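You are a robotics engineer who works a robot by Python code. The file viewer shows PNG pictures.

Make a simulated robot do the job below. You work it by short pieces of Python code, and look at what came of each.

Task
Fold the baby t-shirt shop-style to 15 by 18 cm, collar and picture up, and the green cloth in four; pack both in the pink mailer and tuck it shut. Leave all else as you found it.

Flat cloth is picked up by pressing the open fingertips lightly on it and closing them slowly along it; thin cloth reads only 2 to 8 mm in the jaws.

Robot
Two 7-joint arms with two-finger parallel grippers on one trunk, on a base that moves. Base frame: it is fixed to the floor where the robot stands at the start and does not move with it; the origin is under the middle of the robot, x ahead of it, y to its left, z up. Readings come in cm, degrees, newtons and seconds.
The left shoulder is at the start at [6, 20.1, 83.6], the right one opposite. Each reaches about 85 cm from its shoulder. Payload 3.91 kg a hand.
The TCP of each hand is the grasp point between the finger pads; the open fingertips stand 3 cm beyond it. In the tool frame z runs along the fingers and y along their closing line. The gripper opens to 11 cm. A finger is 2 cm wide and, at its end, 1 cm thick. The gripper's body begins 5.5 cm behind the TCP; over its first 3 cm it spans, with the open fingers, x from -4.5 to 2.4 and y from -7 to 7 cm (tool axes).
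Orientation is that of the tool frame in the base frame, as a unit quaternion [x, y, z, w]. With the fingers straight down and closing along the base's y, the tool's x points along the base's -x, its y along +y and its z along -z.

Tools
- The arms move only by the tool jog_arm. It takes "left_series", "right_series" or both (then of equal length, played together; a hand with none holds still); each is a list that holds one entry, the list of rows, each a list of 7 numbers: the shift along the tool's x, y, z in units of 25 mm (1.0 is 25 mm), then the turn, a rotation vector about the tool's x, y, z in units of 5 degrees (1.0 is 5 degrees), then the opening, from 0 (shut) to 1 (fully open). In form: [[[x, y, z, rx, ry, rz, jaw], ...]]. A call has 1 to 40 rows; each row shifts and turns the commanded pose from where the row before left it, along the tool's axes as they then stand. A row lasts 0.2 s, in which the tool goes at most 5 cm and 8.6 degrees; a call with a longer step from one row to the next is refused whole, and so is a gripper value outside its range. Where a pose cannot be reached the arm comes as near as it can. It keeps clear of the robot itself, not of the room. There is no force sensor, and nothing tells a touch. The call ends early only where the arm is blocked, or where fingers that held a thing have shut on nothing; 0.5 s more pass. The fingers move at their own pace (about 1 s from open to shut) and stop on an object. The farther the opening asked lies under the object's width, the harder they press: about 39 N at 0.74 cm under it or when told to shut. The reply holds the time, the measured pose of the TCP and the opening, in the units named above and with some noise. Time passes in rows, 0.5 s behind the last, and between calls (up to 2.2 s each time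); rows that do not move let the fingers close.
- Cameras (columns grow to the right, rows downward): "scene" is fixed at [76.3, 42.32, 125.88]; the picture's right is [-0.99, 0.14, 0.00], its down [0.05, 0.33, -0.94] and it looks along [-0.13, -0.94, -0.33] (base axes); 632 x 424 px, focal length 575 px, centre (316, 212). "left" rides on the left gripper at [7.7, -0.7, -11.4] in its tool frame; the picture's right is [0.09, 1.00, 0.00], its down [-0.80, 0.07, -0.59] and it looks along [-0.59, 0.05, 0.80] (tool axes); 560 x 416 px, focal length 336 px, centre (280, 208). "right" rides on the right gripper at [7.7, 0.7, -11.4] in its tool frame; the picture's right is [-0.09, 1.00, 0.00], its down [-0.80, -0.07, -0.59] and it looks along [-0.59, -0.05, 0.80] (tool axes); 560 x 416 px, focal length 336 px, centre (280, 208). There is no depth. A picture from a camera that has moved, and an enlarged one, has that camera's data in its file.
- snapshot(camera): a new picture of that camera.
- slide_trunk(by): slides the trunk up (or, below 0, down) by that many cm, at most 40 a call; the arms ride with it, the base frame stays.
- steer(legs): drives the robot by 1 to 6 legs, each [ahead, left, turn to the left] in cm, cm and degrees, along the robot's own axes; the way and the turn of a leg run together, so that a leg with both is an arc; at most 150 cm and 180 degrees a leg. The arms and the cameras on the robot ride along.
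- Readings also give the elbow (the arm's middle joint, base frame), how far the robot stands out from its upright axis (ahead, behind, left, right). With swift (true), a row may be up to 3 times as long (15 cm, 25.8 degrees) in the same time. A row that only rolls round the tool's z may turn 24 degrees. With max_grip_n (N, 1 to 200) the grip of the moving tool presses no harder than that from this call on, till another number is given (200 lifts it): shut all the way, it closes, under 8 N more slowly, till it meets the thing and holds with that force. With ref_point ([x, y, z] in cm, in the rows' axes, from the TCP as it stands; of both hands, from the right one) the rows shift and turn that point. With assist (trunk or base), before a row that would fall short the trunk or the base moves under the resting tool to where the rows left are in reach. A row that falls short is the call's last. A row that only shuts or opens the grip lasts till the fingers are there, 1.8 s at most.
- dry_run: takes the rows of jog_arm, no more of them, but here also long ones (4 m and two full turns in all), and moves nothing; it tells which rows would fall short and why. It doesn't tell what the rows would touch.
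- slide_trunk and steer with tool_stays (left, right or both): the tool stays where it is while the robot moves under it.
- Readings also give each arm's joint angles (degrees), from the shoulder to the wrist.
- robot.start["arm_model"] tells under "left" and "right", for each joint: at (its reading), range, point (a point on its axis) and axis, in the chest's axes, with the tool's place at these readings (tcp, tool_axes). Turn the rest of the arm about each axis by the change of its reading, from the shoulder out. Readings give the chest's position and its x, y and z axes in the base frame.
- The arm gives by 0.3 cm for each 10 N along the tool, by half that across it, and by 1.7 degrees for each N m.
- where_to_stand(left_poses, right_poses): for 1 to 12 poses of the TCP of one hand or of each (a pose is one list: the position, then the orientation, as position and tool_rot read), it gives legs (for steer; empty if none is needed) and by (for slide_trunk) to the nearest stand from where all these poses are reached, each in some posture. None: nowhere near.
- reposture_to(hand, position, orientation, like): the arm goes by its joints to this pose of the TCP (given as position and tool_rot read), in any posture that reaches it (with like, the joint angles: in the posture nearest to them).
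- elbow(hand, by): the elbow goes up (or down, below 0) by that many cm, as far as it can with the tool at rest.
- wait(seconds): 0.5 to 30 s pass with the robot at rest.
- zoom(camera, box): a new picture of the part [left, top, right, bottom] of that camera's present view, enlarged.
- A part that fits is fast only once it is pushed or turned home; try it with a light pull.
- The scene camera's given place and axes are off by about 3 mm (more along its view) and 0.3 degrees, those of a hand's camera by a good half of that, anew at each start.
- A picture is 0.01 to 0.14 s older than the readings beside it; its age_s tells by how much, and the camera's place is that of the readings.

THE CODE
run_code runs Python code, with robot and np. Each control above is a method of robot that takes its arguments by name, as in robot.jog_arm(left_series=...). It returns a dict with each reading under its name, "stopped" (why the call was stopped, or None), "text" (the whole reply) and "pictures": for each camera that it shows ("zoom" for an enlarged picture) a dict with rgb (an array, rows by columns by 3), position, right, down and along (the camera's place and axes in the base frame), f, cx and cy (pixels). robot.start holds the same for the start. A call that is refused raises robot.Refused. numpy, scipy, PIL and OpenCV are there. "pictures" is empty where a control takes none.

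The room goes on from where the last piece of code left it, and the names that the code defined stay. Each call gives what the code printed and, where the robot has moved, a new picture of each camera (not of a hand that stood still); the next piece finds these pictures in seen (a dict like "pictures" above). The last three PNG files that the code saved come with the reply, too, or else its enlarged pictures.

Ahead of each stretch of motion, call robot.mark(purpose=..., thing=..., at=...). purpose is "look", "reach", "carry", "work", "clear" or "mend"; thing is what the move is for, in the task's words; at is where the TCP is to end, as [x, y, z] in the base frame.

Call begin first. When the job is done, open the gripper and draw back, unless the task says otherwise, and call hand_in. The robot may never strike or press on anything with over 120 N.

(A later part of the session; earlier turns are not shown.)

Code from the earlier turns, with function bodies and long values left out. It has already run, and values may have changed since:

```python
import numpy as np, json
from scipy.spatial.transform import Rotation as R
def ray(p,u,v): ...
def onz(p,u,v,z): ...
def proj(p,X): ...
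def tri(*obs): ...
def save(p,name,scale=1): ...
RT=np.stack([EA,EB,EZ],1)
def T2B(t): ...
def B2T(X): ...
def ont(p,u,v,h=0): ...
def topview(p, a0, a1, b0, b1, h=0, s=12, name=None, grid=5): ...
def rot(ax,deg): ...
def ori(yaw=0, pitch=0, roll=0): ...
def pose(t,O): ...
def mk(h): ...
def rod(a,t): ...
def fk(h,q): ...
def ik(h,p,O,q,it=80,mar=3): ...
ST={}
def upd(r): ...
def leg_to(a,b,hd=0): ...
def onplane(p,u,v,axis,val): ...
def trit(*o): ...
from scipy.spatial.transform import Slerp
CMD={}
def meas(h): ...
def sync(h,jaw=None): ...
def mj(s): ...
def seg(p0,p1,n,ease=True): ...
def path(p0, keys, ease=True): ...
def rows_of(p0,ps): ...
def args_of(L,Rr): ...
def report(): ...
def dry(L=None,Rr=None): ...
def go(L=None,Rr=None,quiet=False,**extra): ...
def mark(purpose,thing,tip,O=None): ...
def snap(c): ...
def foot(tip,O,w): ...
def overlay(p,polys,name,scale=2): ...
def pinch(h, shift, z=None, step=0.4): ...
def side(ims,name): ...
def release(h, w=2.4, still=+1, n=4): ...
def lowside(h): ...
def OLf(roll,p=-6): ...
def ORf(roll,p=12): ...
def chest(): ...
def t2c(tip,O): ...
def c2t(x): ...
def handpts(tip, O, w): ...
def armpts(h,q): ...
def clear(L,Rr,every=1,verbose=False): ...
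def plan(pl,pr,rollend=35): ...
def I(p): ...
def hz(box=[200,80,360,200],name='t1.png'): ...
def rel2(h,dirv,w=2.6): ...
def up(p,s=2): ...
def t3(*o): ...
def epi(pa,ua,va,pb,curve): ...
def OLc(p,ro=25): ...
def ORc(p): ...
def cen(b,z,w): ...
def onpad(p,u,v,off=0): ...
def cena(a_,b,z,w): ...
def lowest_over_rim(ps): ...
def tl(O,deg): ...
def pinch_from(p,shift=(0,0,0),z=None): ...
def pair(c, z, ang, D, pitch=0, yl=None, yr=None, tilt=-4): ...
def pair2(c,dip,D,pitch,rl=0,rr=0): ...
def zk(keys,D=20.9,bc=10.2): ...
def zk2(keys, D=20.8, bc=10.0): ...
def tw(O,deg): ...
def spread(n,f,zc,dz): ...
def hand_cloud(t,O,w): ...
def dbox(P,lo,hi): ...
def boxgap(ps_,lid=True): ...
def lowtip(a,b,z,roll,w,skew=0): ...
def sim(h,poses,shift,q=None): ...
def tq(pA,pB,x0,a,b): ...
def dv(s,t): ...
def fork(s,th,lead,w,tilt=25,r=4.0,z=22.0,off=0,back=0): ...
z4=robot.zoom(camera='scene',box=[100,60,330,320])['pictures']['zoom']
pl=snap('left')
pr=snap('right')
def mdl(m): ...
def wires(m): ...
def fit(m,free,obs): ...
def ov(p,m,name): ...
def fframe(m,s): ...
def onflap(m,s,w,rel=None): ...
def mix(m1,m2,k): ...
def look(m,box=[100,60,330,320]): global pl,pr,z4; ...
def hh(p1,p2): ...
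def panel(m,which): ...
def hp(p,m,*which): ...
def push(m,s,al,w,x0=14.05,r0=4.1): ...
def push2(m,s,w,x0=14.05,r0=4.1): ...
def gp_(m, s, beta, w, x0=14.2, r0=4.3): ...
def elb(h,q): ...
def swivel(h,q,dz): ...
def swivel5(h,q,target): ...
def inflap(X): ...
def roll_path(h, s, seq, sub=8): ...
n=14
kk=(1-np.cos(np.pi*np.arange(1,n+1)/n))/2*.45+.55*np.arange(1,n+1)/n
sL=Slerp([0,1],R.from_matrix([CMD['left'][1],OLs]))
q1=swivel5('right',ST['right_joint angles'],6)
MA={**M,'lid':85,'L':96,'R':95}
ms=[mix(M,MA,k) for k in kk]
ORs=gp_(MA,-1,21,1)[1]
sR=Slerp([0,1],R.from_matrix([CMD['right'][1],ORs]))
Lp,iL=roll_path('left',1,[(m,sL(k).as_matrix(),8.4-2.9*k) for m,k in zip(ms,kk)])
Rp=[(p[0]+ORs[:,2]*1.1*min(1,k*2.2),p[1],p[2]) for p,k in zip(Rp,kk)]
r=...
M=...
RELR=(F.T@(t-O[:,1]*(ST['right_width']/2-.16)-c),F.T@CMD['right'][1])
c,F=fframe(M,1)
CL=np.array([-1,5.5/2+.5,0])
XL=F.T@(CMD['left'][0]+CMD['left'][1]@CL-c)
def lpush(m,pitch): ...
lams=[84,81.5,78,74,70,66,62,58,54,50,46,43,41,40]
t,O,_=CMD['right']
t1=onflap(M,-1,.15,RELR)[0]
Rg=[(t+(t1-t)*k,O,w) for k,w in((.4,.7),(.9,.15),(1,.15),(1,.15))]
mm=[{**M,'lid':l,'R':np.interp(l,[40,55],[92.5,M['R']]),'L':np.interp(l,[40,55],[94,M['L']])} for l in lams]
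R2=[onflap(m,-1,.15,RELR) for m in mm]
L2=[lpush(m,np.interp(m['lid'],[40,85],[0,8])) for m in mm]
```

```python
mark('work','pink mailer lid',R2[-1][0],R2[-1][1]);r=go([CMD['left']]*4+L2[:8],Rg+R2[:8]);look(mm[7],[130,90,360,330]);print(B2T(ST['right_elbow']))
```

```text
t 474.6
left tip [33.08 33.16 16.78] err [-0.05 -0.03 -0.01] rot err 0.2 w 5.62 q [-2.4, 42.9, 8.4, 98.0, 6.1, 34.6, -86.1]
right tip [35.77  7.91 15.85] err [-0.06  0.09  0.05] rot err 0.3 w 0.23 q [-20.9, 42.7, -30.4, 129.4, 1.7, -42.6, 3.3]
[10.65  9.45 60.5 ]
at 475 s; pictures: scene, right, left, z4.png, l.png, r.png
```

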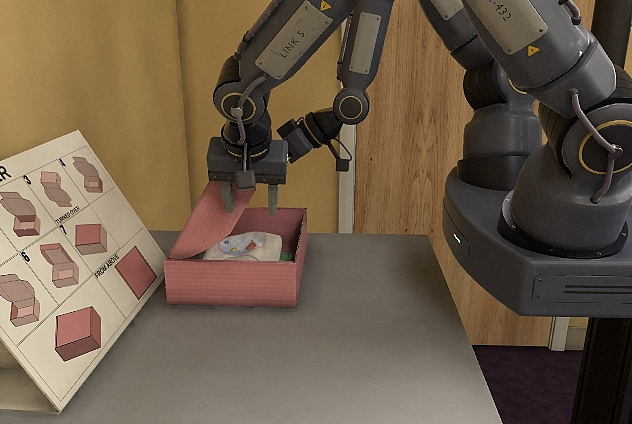

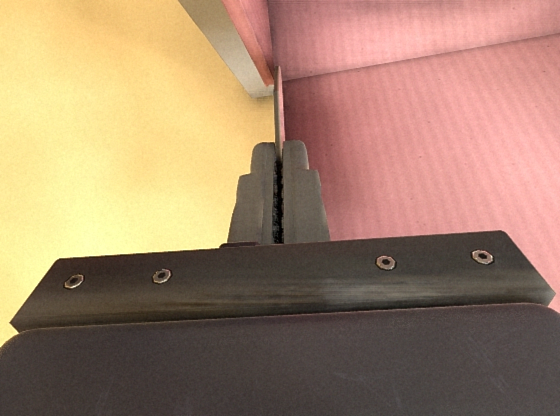

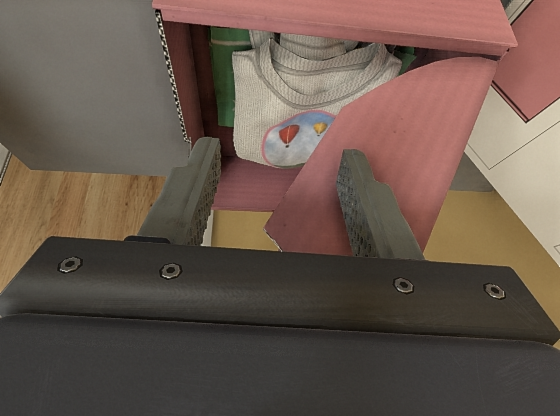

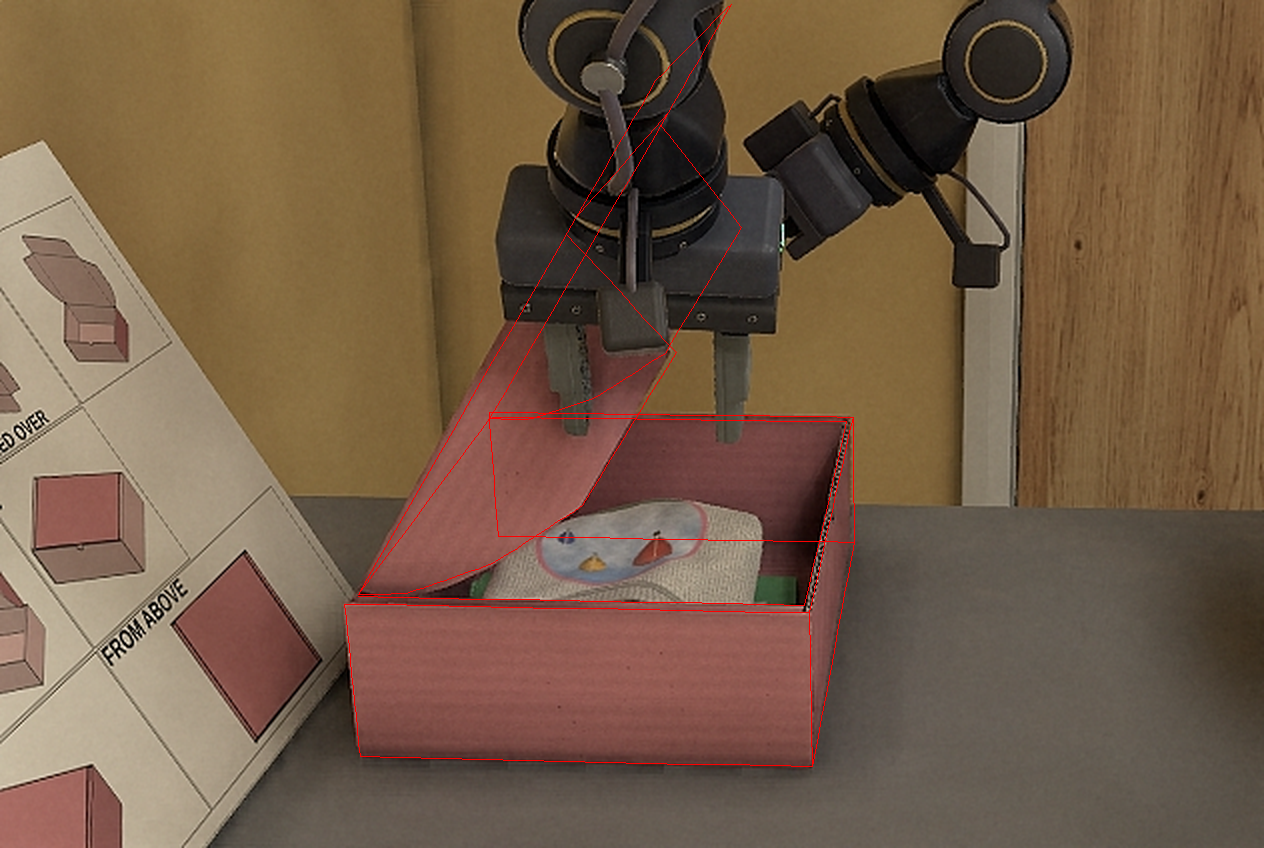

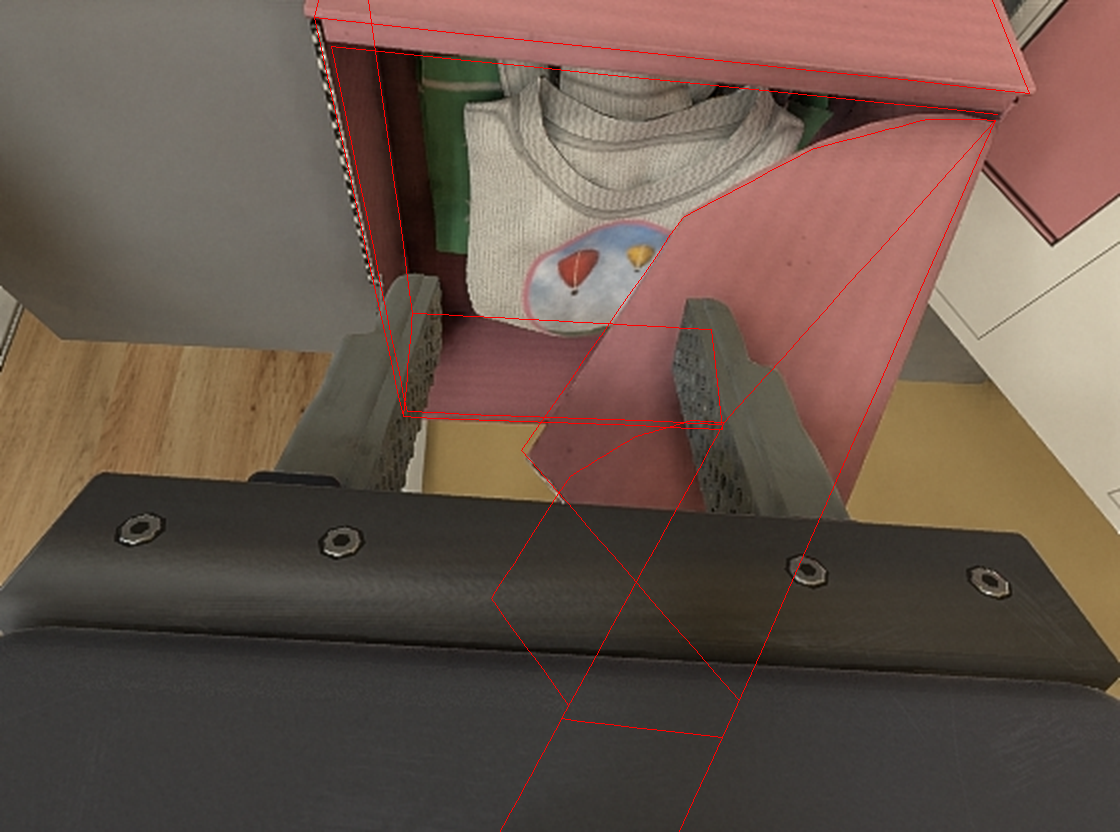

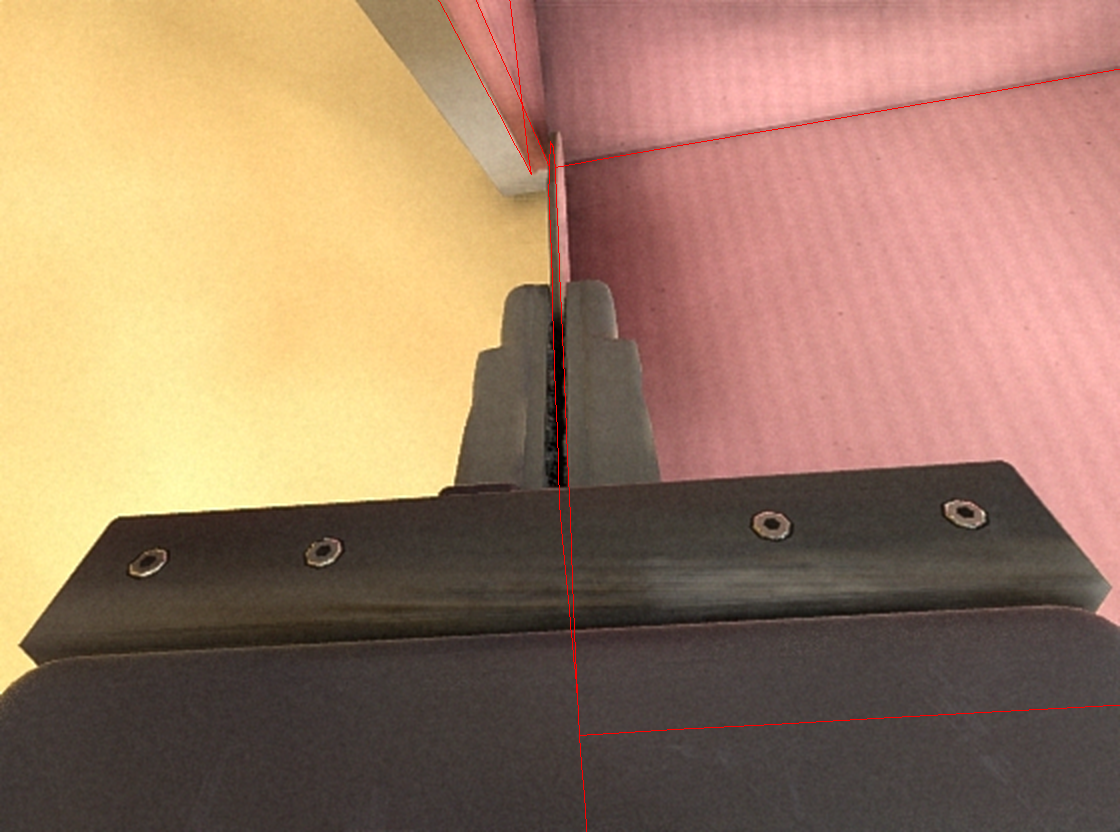

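```python
lams=[56,52,48,44,40.5,37.5,36]
mm=[{**M,'lid':l,'R':np.interp(l,[36,52],[92.5,M['R']]),'L':np.interp(l,[36,52],[93.5,M['L']])} for l in lams]
R2=[onflap(m,-1,.15,RELR) for m in mm];L2=[lpush(m,np.interp(m['lid'],[40,85],[0,8])) for m in mm]
print(hp(L2[-1],mm[-1],'lid','tuck','Lw'),hp(R2[-1],mm[-1],'lid','tuck','Rw','Fw'));clear(L2,R2,3)
if 'every row' in robot.dry_run(**args_of(L2,R2)[0])['text']:
    r=go(L2,R2);look(mm[-1],[130,90,360,330]);print(B2T(ST['right_elbow']))
```

```text
[1.4, 1.0, 3.5] [4.4, 4.2, 2.0, 2.7]
arm gap [17.5 17.8 18.3] q [  1.  48.   9. 101.   6.  31. -90.] [ -7.  71. -27. 129.  -2. -95.   6.]
t 477.0
left tip [30.36 33.54 12.11] err [-0.02 -0.01  0.03] rot err 0.5 w 5.62 q [0.1, 47.2, 8.5, 101.7, 6.8, 30.2, -89.9]
right tip [33.62  7.56 11.07] err [-0.06  0.14  0.05] rot err 0.3 w 0.23 q [-7.9, 70.7, -26.9, 129.7, -1.4, -94.6, 6.0]
[20.81 10.58 46.4 ]
at 477 s; pictures: scene, right, left, z4.png, l.png, r.png
```

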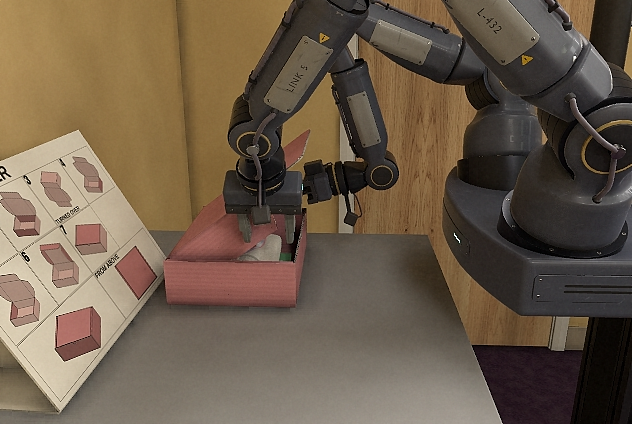

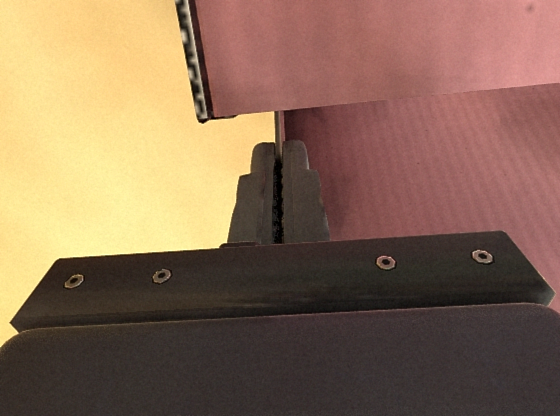

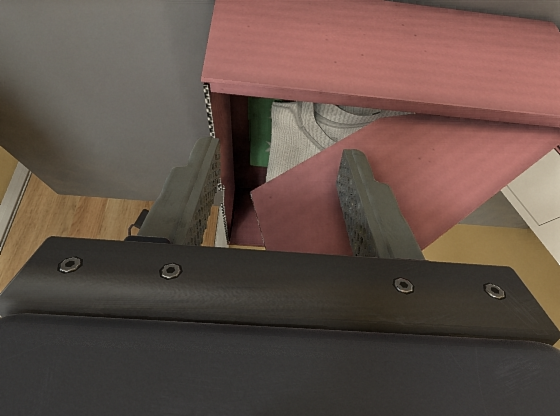

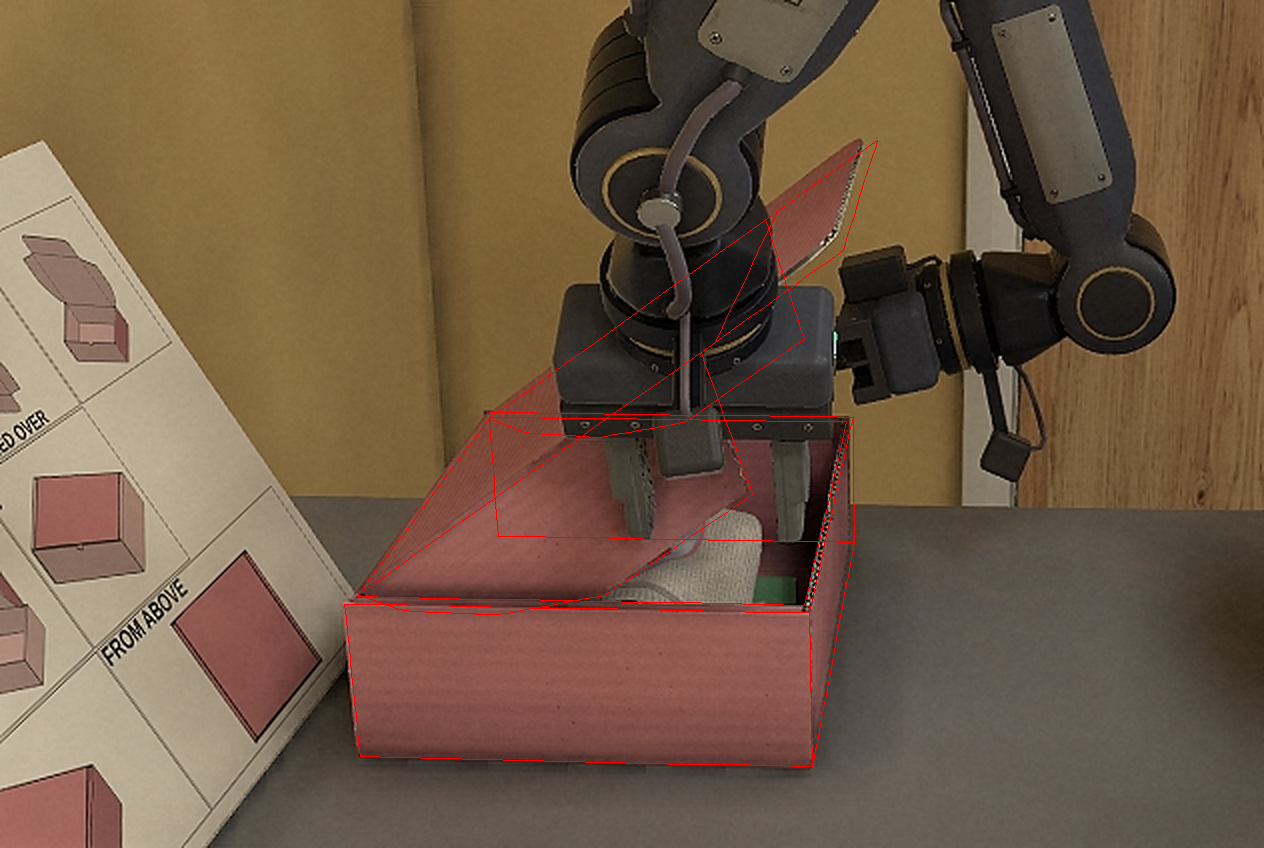

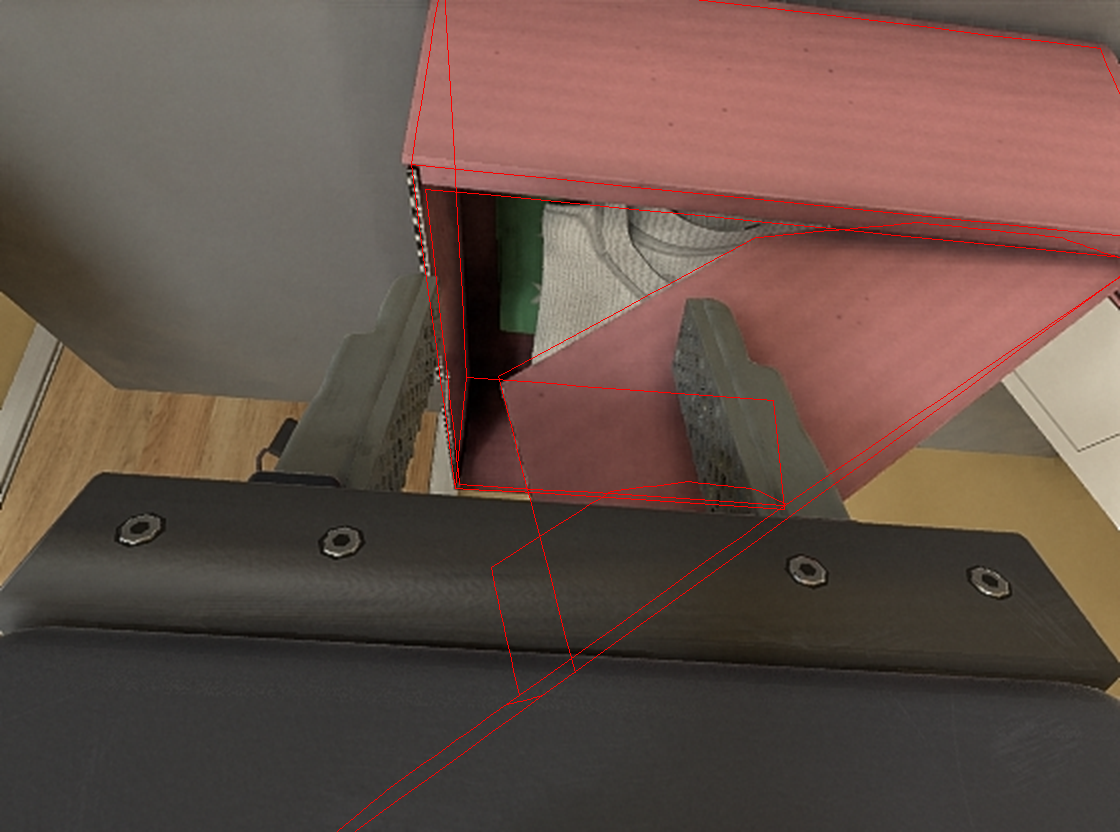

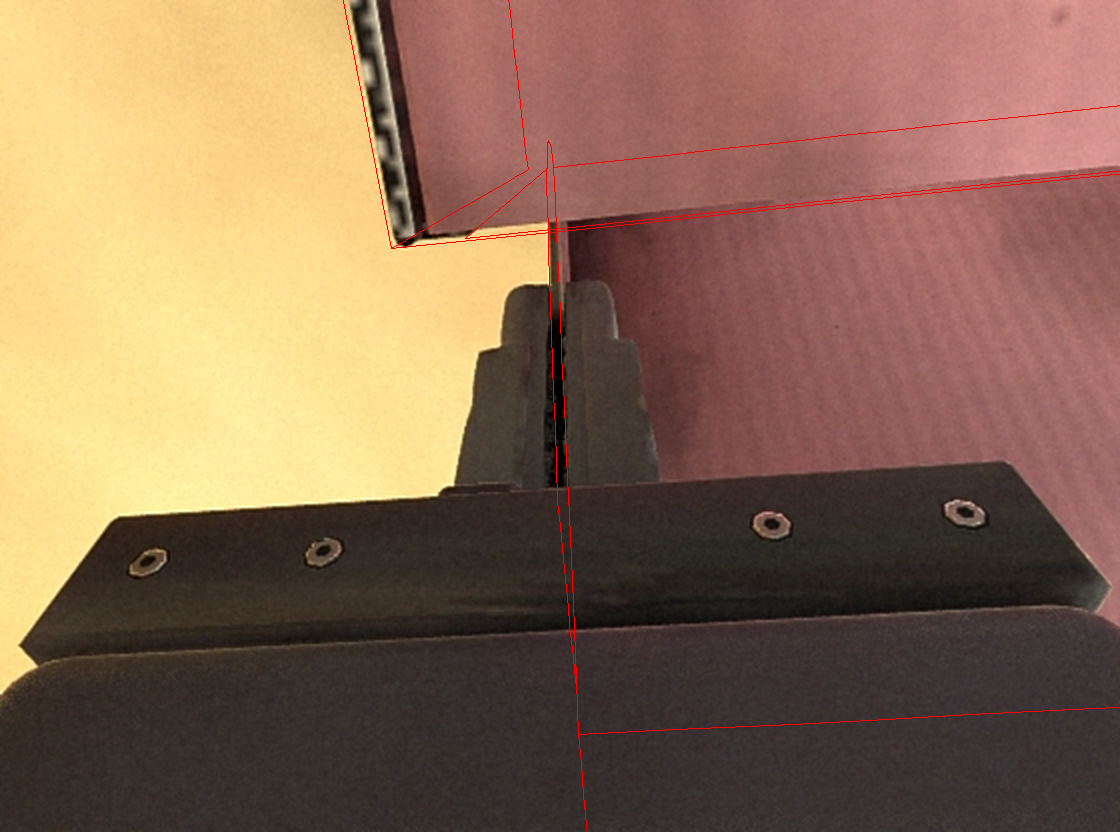

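```python
M=mm[-1];OB=ori(-91,2,-8)
L=path(CMD['left'],[((30.4,36.3,14.5),ori(-90,0,-28),6,3),((30.5,35.8,24),ori(-90,0,-20),7,4),((30.6,30,28),ori(-91,1,-13),8,4),((30.7,23.5,27),OB,8,4)])
print([min(hp(p,{**M,'tuck':-3},'lid','tuck','L','Lw')) for p in L]);clear(L,None,2);print([round(hh(p,CMD['right']),1) for p in L[-3:]])
if 'every row' in robot.dry_run(**args_of(L,None)[0])['text']:
    mark('reach','pink mailer tuck flap',L[-1][0],OB);r=go(L);look(M,[130,90,360,330])
```

```text
[0.9, 2.2, 2.9, 2.7, 2.8, 2.5, 2.3, 1.9, 2.1, 2.5, 2.8, 2.7, 2.4, 2.1, 1.9]
arm gap [19.  21.  21.1 21.1 17.5 13.   8.9  6.4] q [-36.  44.  -3.  81. -11.  61. -51.] [ -8.  71. -27. 129.  -2. -95.   6.]
[np.float64(16.2), np.float64(14.5), np.float64(13.8)]
t 481.2
left tip [30.67 23.39 27.05] err [-0.03 -0.11  0.05] rot err 0.2 w 8.03 q [-36.1, 43.5, -2.6, 81.0, -10.5, 60.8, -51.4]
right tip [33.61  7.54 11.06] err [-0.08  0.12  0.04] rot err 0.3 w 0.23 q [-7.9, 70.8, -26.9, 129.6, -1.5, -94.7, 5.9]
at 481 s; pictures: scene, left, z4.png, l.png, r.png
```

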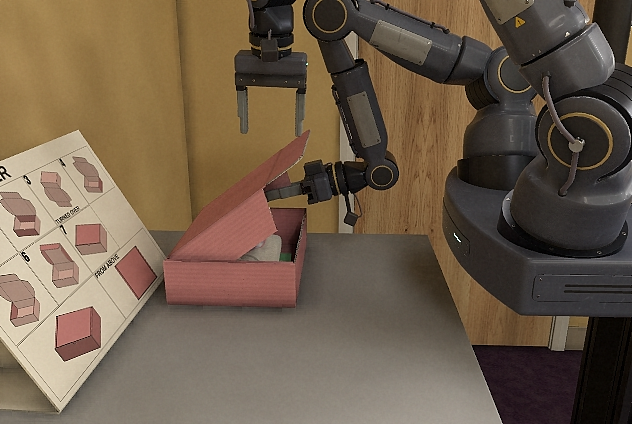

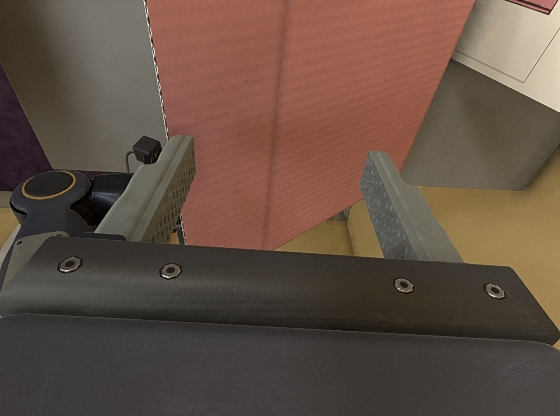

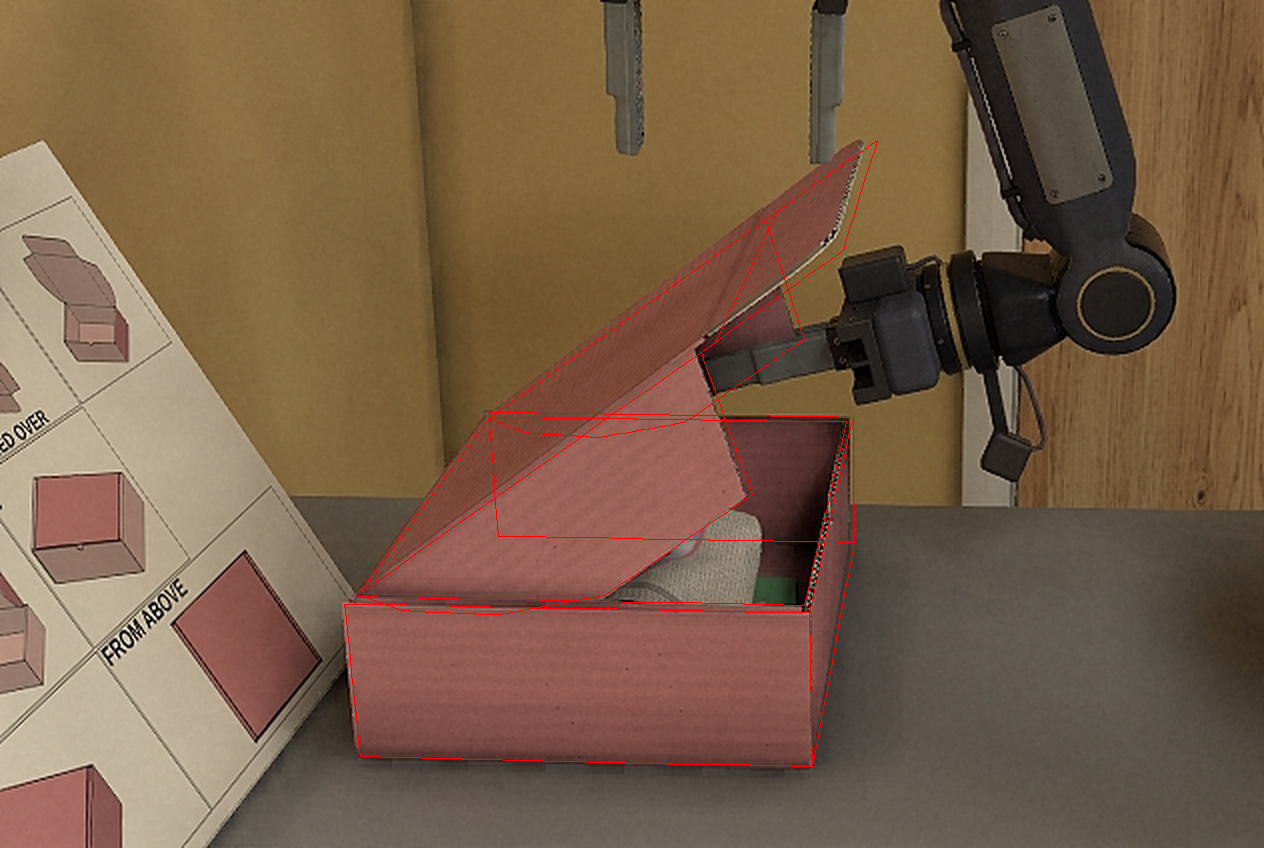

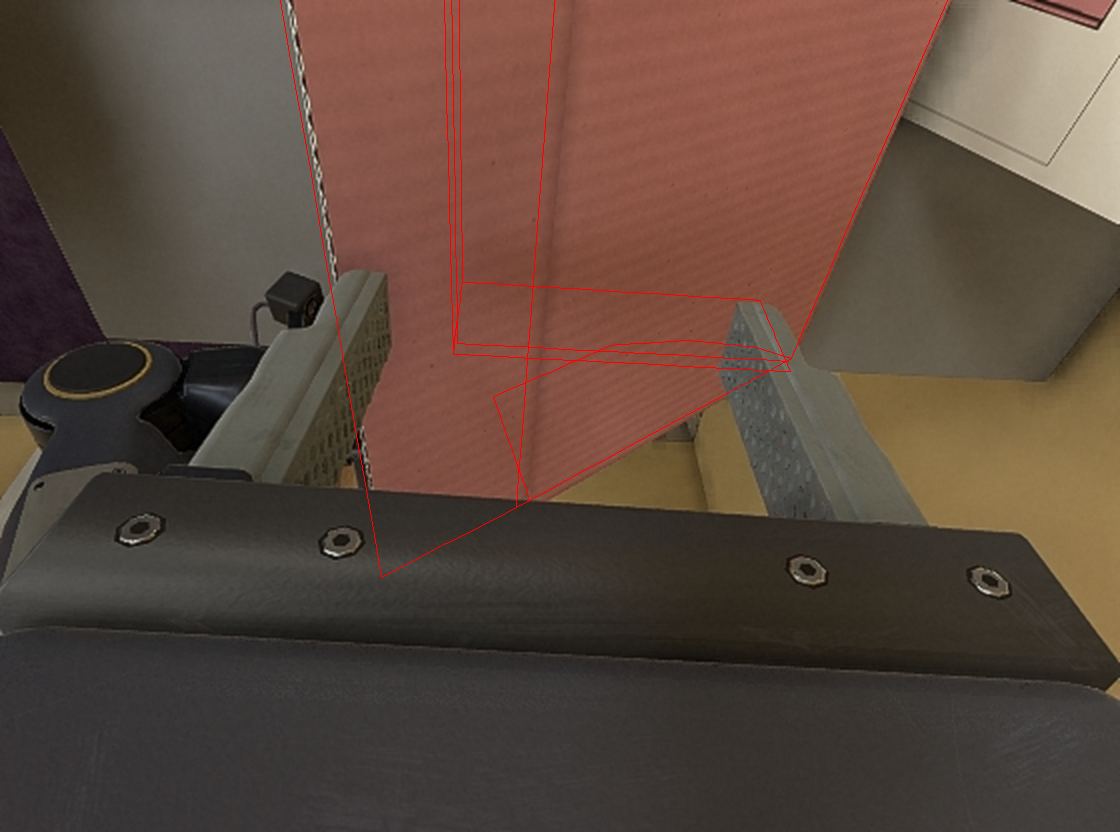

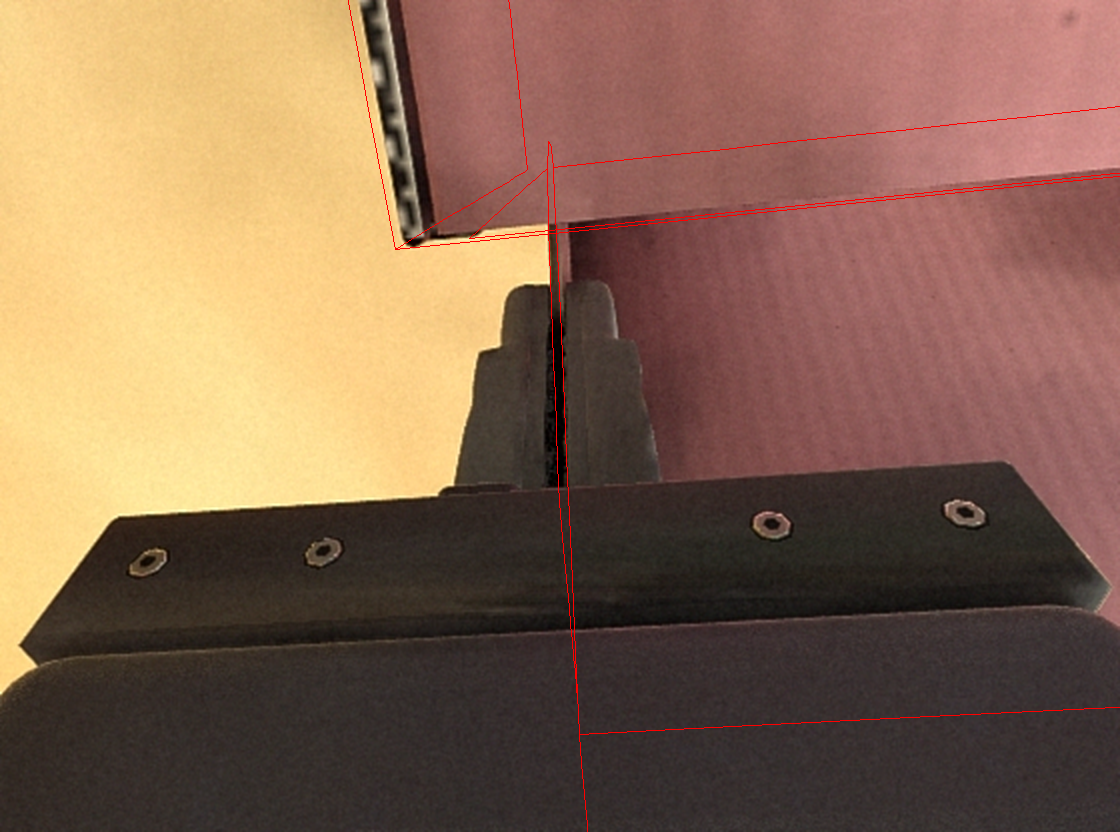

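```python
LL=20.7;TK=7.1
M={**M,'L':90,'tuck':-2}
def tframe(m):
    Q=mdl(m);c=(Q['Lk']+Q['Rk'])/2;e=Q['Lk']-Q['Rk'];e/=np.linalg.norm(e);d=(Q['Ltk']+Q['Rtk'])/2-c;d/=np.linalg.norm(d)
    return c,np.c_[d,e,np.cross(e,d)]     # along flap, along crease, outer normal
print(tframe(M))
TIP=np.array([(x,-y,z) for x in(-.95,.95) for y,z in((0,0),(.5,0),(.8,-.1),(1,-.35),(1,-2.5),(1.5,-2.6),(0,-6))])  # near finger, from its pad face
def troll(seq,r0,e0,sub=6):
    m,O,w=seq[0];c,F=tframe(m);Q=F.T@O;X=TIP@Q.T;i=X[:,2].argmin();p=np.array([r0,e0,.17])-X[i];out=[];info=[]
    for m,O,w in seq:
        c,F=tframe(m);Qn=F.T@O;sl=Slerp([0,1],R.from_matrix([Q,Qn]))
        for k in np.arange(1,sub+1)/sub:
            X=p+TIP@Q.T;i=X[:,2].argmin();Q=sl(k).as_matrix();p=X[i]-Q@TIP[i];X=p+TIP@Q.T;p=p+[0,0,.17-X[:,2].min()]
        out.append((c+F@p+O[:,1]*w/2,O,w));info.append((p+TIP@Q.T)[i].round(2))
    return out,info
def lidgap(p,m):
    Q=mdl(m);h=(Q['Lh']+Q['Rh'])/2;u=((Q['Lk']+Q['Rk'])/2-h)/LL;nn=np.cross(Q['Lh']-Q['Rh'],u);nn/=np.linalg.norm(nn)
    X=p[0]+(TIP*[1,-1,1]+[0,p[2]/2,0])@p[1].T;d=(X-h)@nn;return round(float(d.min()-.17),2),round(float((X[d.argmin()]-h)@u),1)
phs=[-2,3,10,18,26,33,38,40]
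seq=[({**M,'tuck':f},OB,8) for f in phs];T1,inf=troll(seq,5.7,2.2)
for (m,_,_),p,i in zip(seq,T1,inf):print(m['tuck'],p[0].round(2),i,'far gap',lidgap(p,m),'right hand gap',hp(meas('right')+(0.3,),m,'tuck'))
clear(T1,None,2)
```

```text
(array([30.57, 20.03, 20.24]), array([[-0.78,  0.02,  0.62],
       [ 0.02,  1.  , -0.01],
       [ 0.62,  0.  ,  0.78]]))
Traceback (most recent call last):
  File "code211", line 20, in <module>
    seq=[({**M,'tuck':f},OB,8) for f in phs];T1,inf=troll(seq,5.7,2.2)
                                                    ~~~~~^^^^^^^^^^^^^
  File "code211", line 11, in troll
    c,F=tframe(m);Qn=F.T@O;sl=Slerp([0,1],R.from_matrix([Q,Qn]))
                                          ~~~~~~~~~~~~~^^^^^^^^
ValueError: Non-positive determinant (left-handed or null coordinate frame) in rotation matrix 0: [[-0.08 -0.76 -0.64]
 [ 0.99  0.01 -0.14]
 [-0.11  0.65 -0.75]].
at 481 s; pictures: none, as the robot has not moved
```

```python
def tframe(m):
    Q=mdl(m);c=(Q['Lk']+Q['Rk'])/2;e=Q['Rk']-Q['Lk'];e/=np.linalg.norm(e);d=(Q['Ltk']+Q['Rtk'])/2-c;d/=np.linalg.norm(d)
    return c,np.c_[d,e,np.cross(d,e)]
seq=[({**M,'tuck':f},OB,8) for f in phs];T1,inf=troll(seq,5.7,-1.8)
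for (m,_,_),p,i in zip(seq,T1,inf):print(m['tuck'],p[0].round(2),i,'far gap',lidgap(p,m),'right hand gap',hp(meas('right')+(0.3,),m,'tuck'))
clear(T1,None,2)
```

```text
-2 [31.03 20.91 24.12] [ 5.7  -1.8   0.17] far gap (5.59, 19.4) right hand gap [4.3]
3 [30.73 20.91 23.73] [ 5.7  -1.8   0.17] far gap (5.1, 19.4) right hand gap [3.8]
10 [30.36 20.92 23.13] [ 5.7  -1.8   0.17] far gap (4.4, 19.4) right hand gap [2.9]
18 [30.04 20.93 22.41] [ 5.7  -1.8   0.17] far gap (3.63, 19.2) right hand gap [2.1]
26 [29.83 20.93 21.67] [ 5.38 -1.79  0.17] far gap (2.91, 19.0) right hand gap [1.5]
33 [29.73 20.93 21.02] [ 5.38 -1.79  0.17] far gap (2.33, 18.7) right hand gap [1.6]
38 [29.7  20.93 20.55] [ 5.38 -1.79  0.17] far gap (1.94, 18.4) right hand gap [1.6]
40 [29.71 20.93 20.38] [ 4.88 -1.79  0.17] far gap (1.8, 18.3) right hand gap [1.4]
arm gap [5.2 4.8 4.6 4.7] q [-37.  51.  -3.  84. -11.  51. -48.] [ -8.  71. -27. 129.  -2. -95.   6.]
at 481 s; pictures: none, as the robot has not moved
```

```python
L=path(CMD['left'],[(T1[0][0]+[0,0,.3],OB,8,4)])+T1[1:]
if 'every row' in robot.dry_run(**args_of(L,None)[0])['text']:
    mark('work','pink mailer tuck flap',L[-1][0],OB);r=go(L);M={**M,'tuck':40};look(M,[130,90,360,330])
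```

```text
t 483.7
left tip [29.68 20.79 20.73] err [-0.03 -0.15  0.35] rot err 0.5 w 8.03 q [-36.9, 50.2, -2.4, 83.7, -11.1, 52.1, -48.6]
right tip [33.62  7.54 10.99] err [-0.06  0.11 -0.03] rot err 0.7 w 0.23 q [-7.5, 71.6, -26.8, 129.2, -1.4, -96.1, 5.9]
at 484 s; pictures: scene, left, z4.png, l.png, r.png
```

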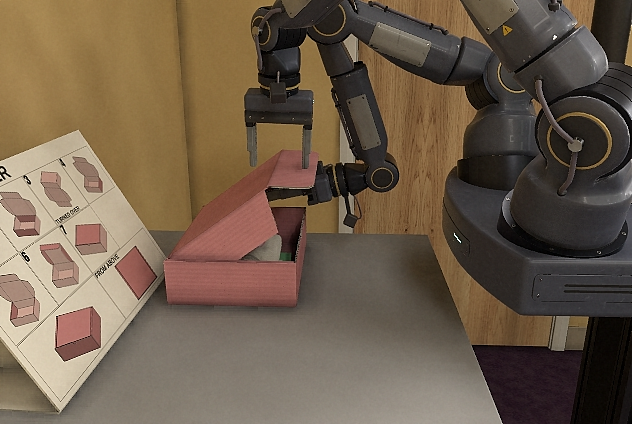

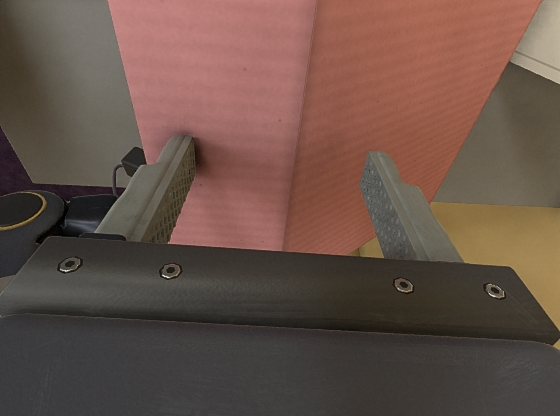

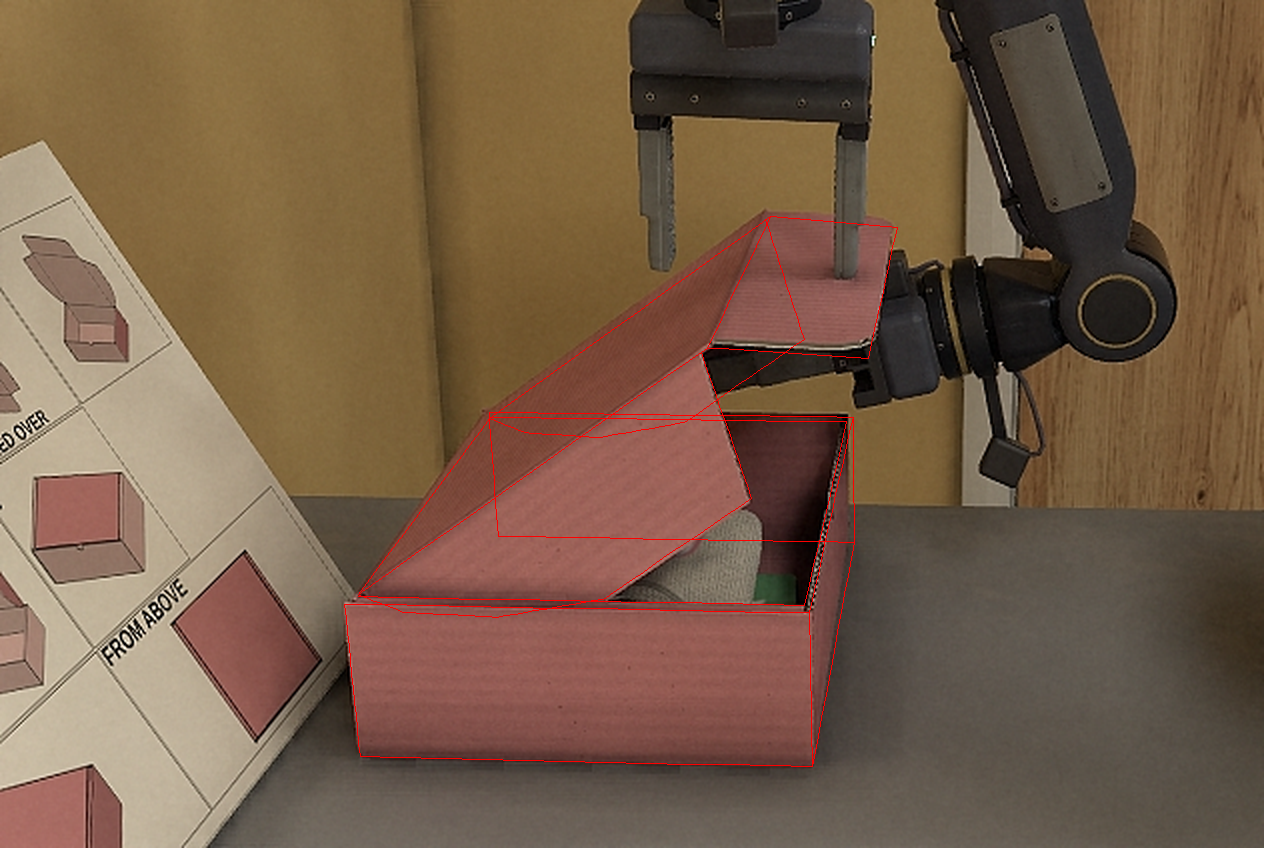

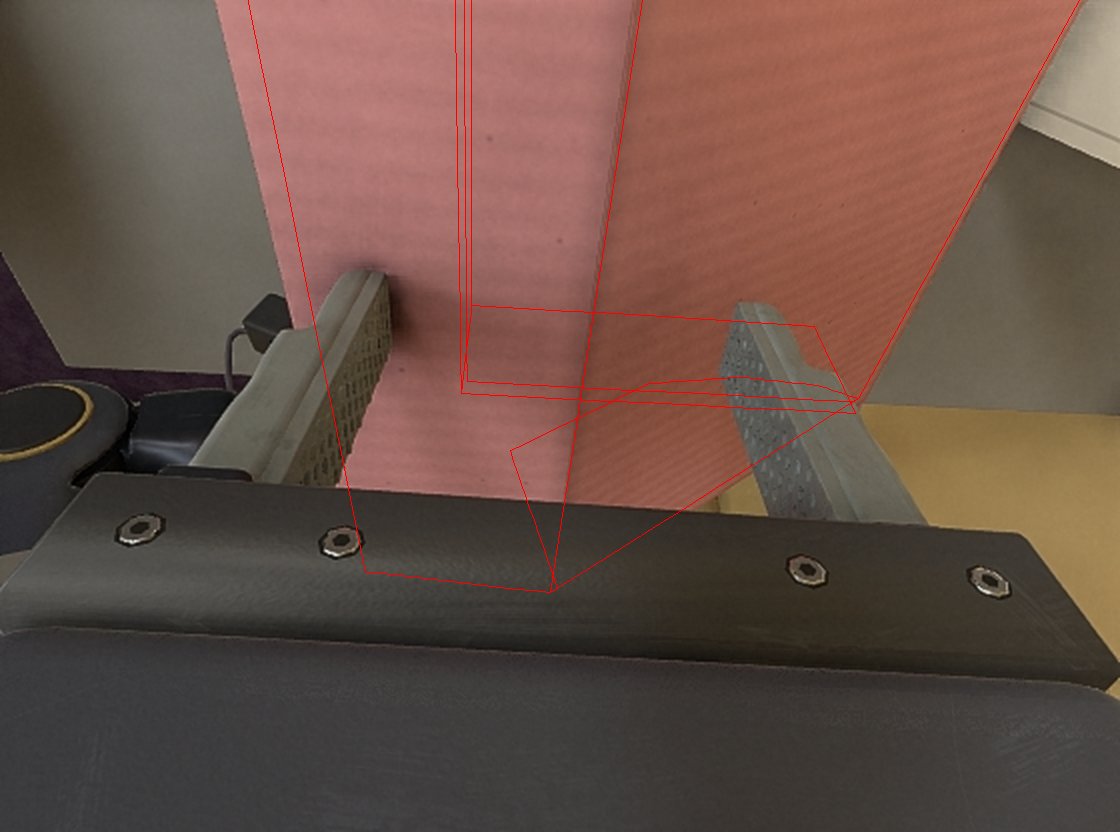

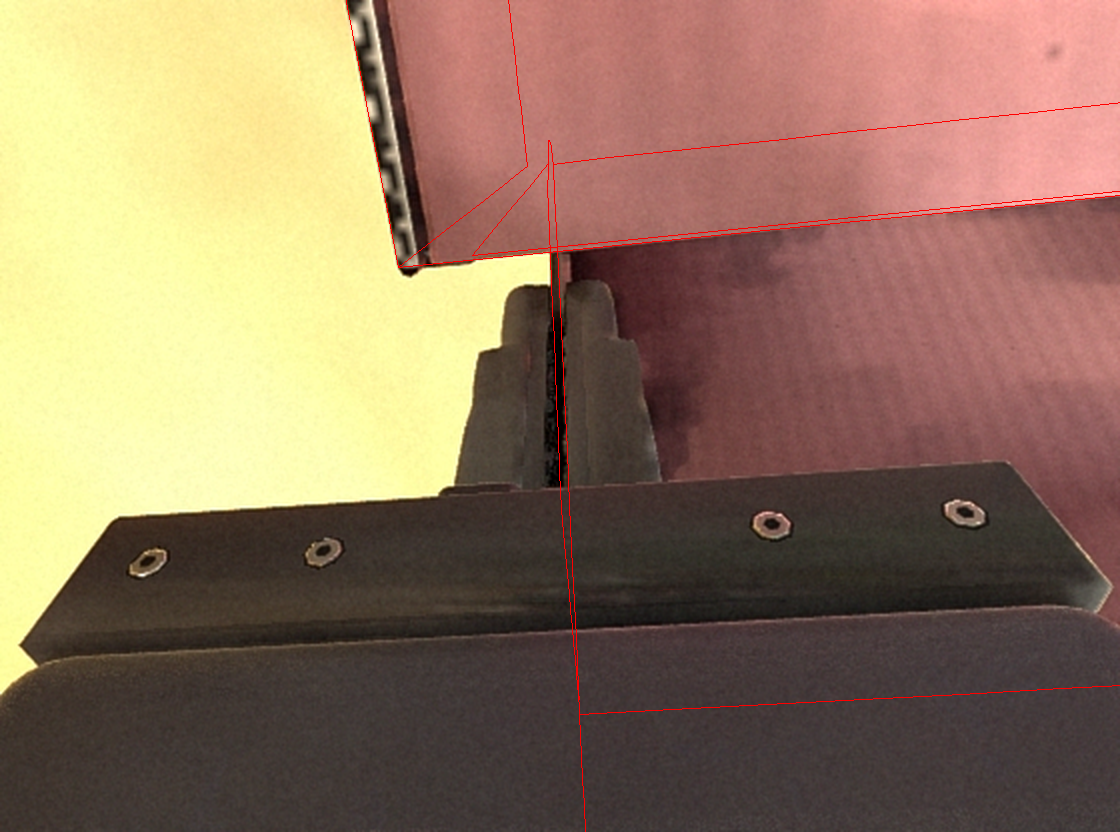

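```python
M=fit({**M,'tuck':36},['lid','tuck'],[(z4,709,345,'Lk'),(z4,748,499,'Ltop'),(z4,872,348,'Ltk'),(z4,896,222,'Rtk')])
def maxfold(p,m):
    return [(f,hp(p,{**m,'tuck':f},'tuck')[0]) for f in(45,55,65,75,85,95)]
print('now',maxfold(meas('right')+(.3,),M))
for lam,be,x0,r0 in[(36,30,13,5.1),(41,35,12.9,4.9),(41,35,14.8,5.0),(44,36,15.2,4.9),(46,38,15.2,4.8),(38,32,15,5.2)]:
    m={**M,'lid':lam,'R':92.5};p=gp_(m,-1,be,.3,x0,r0);q,e=ik('right',*t2c(p[0],p[1]),ST['right_joint angles'])
    print(lam,be,x0,r0,'pitch',be+90-lam,maxfold(p,m),hp(p,m,'Rw','Fw'),'low',hand_cloud(*p)[:,2].min().round(1),q.round(),round(e,2),elb('right',q).round())
```

```text
{'a': 47.25, 'b': 19.7, 'z': 7.97, 'yaw': -1.15, 'pitch': -0.34, 'lid': 36.03, 'L': 90.0, 'R': 92.5, 'tuck': 36.98} res 0.17
now [(45, 1.0), (55, 0.1), (65, 0.1), (75, 0.1), (85, 0.1), (95, 0.4)]
36 30 13 5.1 pitch 84 [(45, 1.9), (55, 0.7), (65, 0.1), (75, 0.2), (85, 0.0), (95, 0.6)] [2.2, 2.2] low 3.0 [  -5.   76.  -25.  127.    1. -106.    6.] 0.0 [22. 10. 43.]
41 35 12.9 4.9 pitch 84 [(45, 2.7), (55, 1.5), (65, 0.5), (75, 0.1), (85, 0.1), (95, 1.0)] [3.2, 3.2] low 4.2 [  -6.   73.  -25.  128.    1. -104.    6.] 0.0 [22. 10. 45.]
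41 35 14.8 5.0 pitch 84 [(45, 1.7), (55, 0.5), (65, 0.1), (75, 0.8), (85, 0.9), (95, 0.4)] [4.7, 4.7] low 5.4 [  -7.   72.  -25.  132.    1. -106.    6.] 0.0 [21. 10. 45.]
44 36 15.2 4.9 pitch 82 [(45, 1.5), (55, 0.4), (65, 0.4), (75, 1.1), (85, 0.8), (95, 0.0)] [6.0, 6.0] low 7.0 [  -8.   68.  -26.  134.    0. -102.    6.] 0.0 [20. 10. 48.]
46 38 15.2 4.8 pitch 82 [(45, 1.8), (55, 0.5), (65, 0.5), (75, 1.1), (85, 0.9), (95, 0.1)] [6.5, 6.5] low 7.6 [  -9.   67.  -26.  134.    0. -101.    6.] 0.0 [20. 10. 48.]
38 32 15 5.2 pitch 84 [(45, 1.3), (55, 0.2), (65, 0.3), (75, 0.9), (85, 0.7), (95, 0.1)] [4.1, 4.3] low 4.6 [  -6.   74.  -25.  131.    1. -108.    6.] 0.0 [22. 10. 44.]
at 484 s; pictures: none, as the robot has not moved
```

```python
L=[T1[5],T1[4],T1[3],((T1[2][0]+T1[3][0])/2,OB,8)]
r=go(L);M={**M,'tuck':14};look(M,[130,90,360,330])
z5=robot.zoom(camera='scene',box=[270,120,340,190])['pictures']['zoom'];save(z5,'r.png',2)
```

```text
t 484.9
left tip [30.13 20.79 22.86] err [-0.07 -0.13  0.09] rot err 0.3 w 8.03 q [-37.1, 48.7, -2.2, 81.7, -11.1, 55.4, -48.8]
right tip [33.59  7.55 11.03] err [-0.1   0.13  0.01] rot err 0.3 w 0.23 q [-7.8, 70.9, -27.0, 129.6, -1.7, -94.9, 5.9]
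at 485 s; pictures: scene, left, z4.png, l.png, r.png
```

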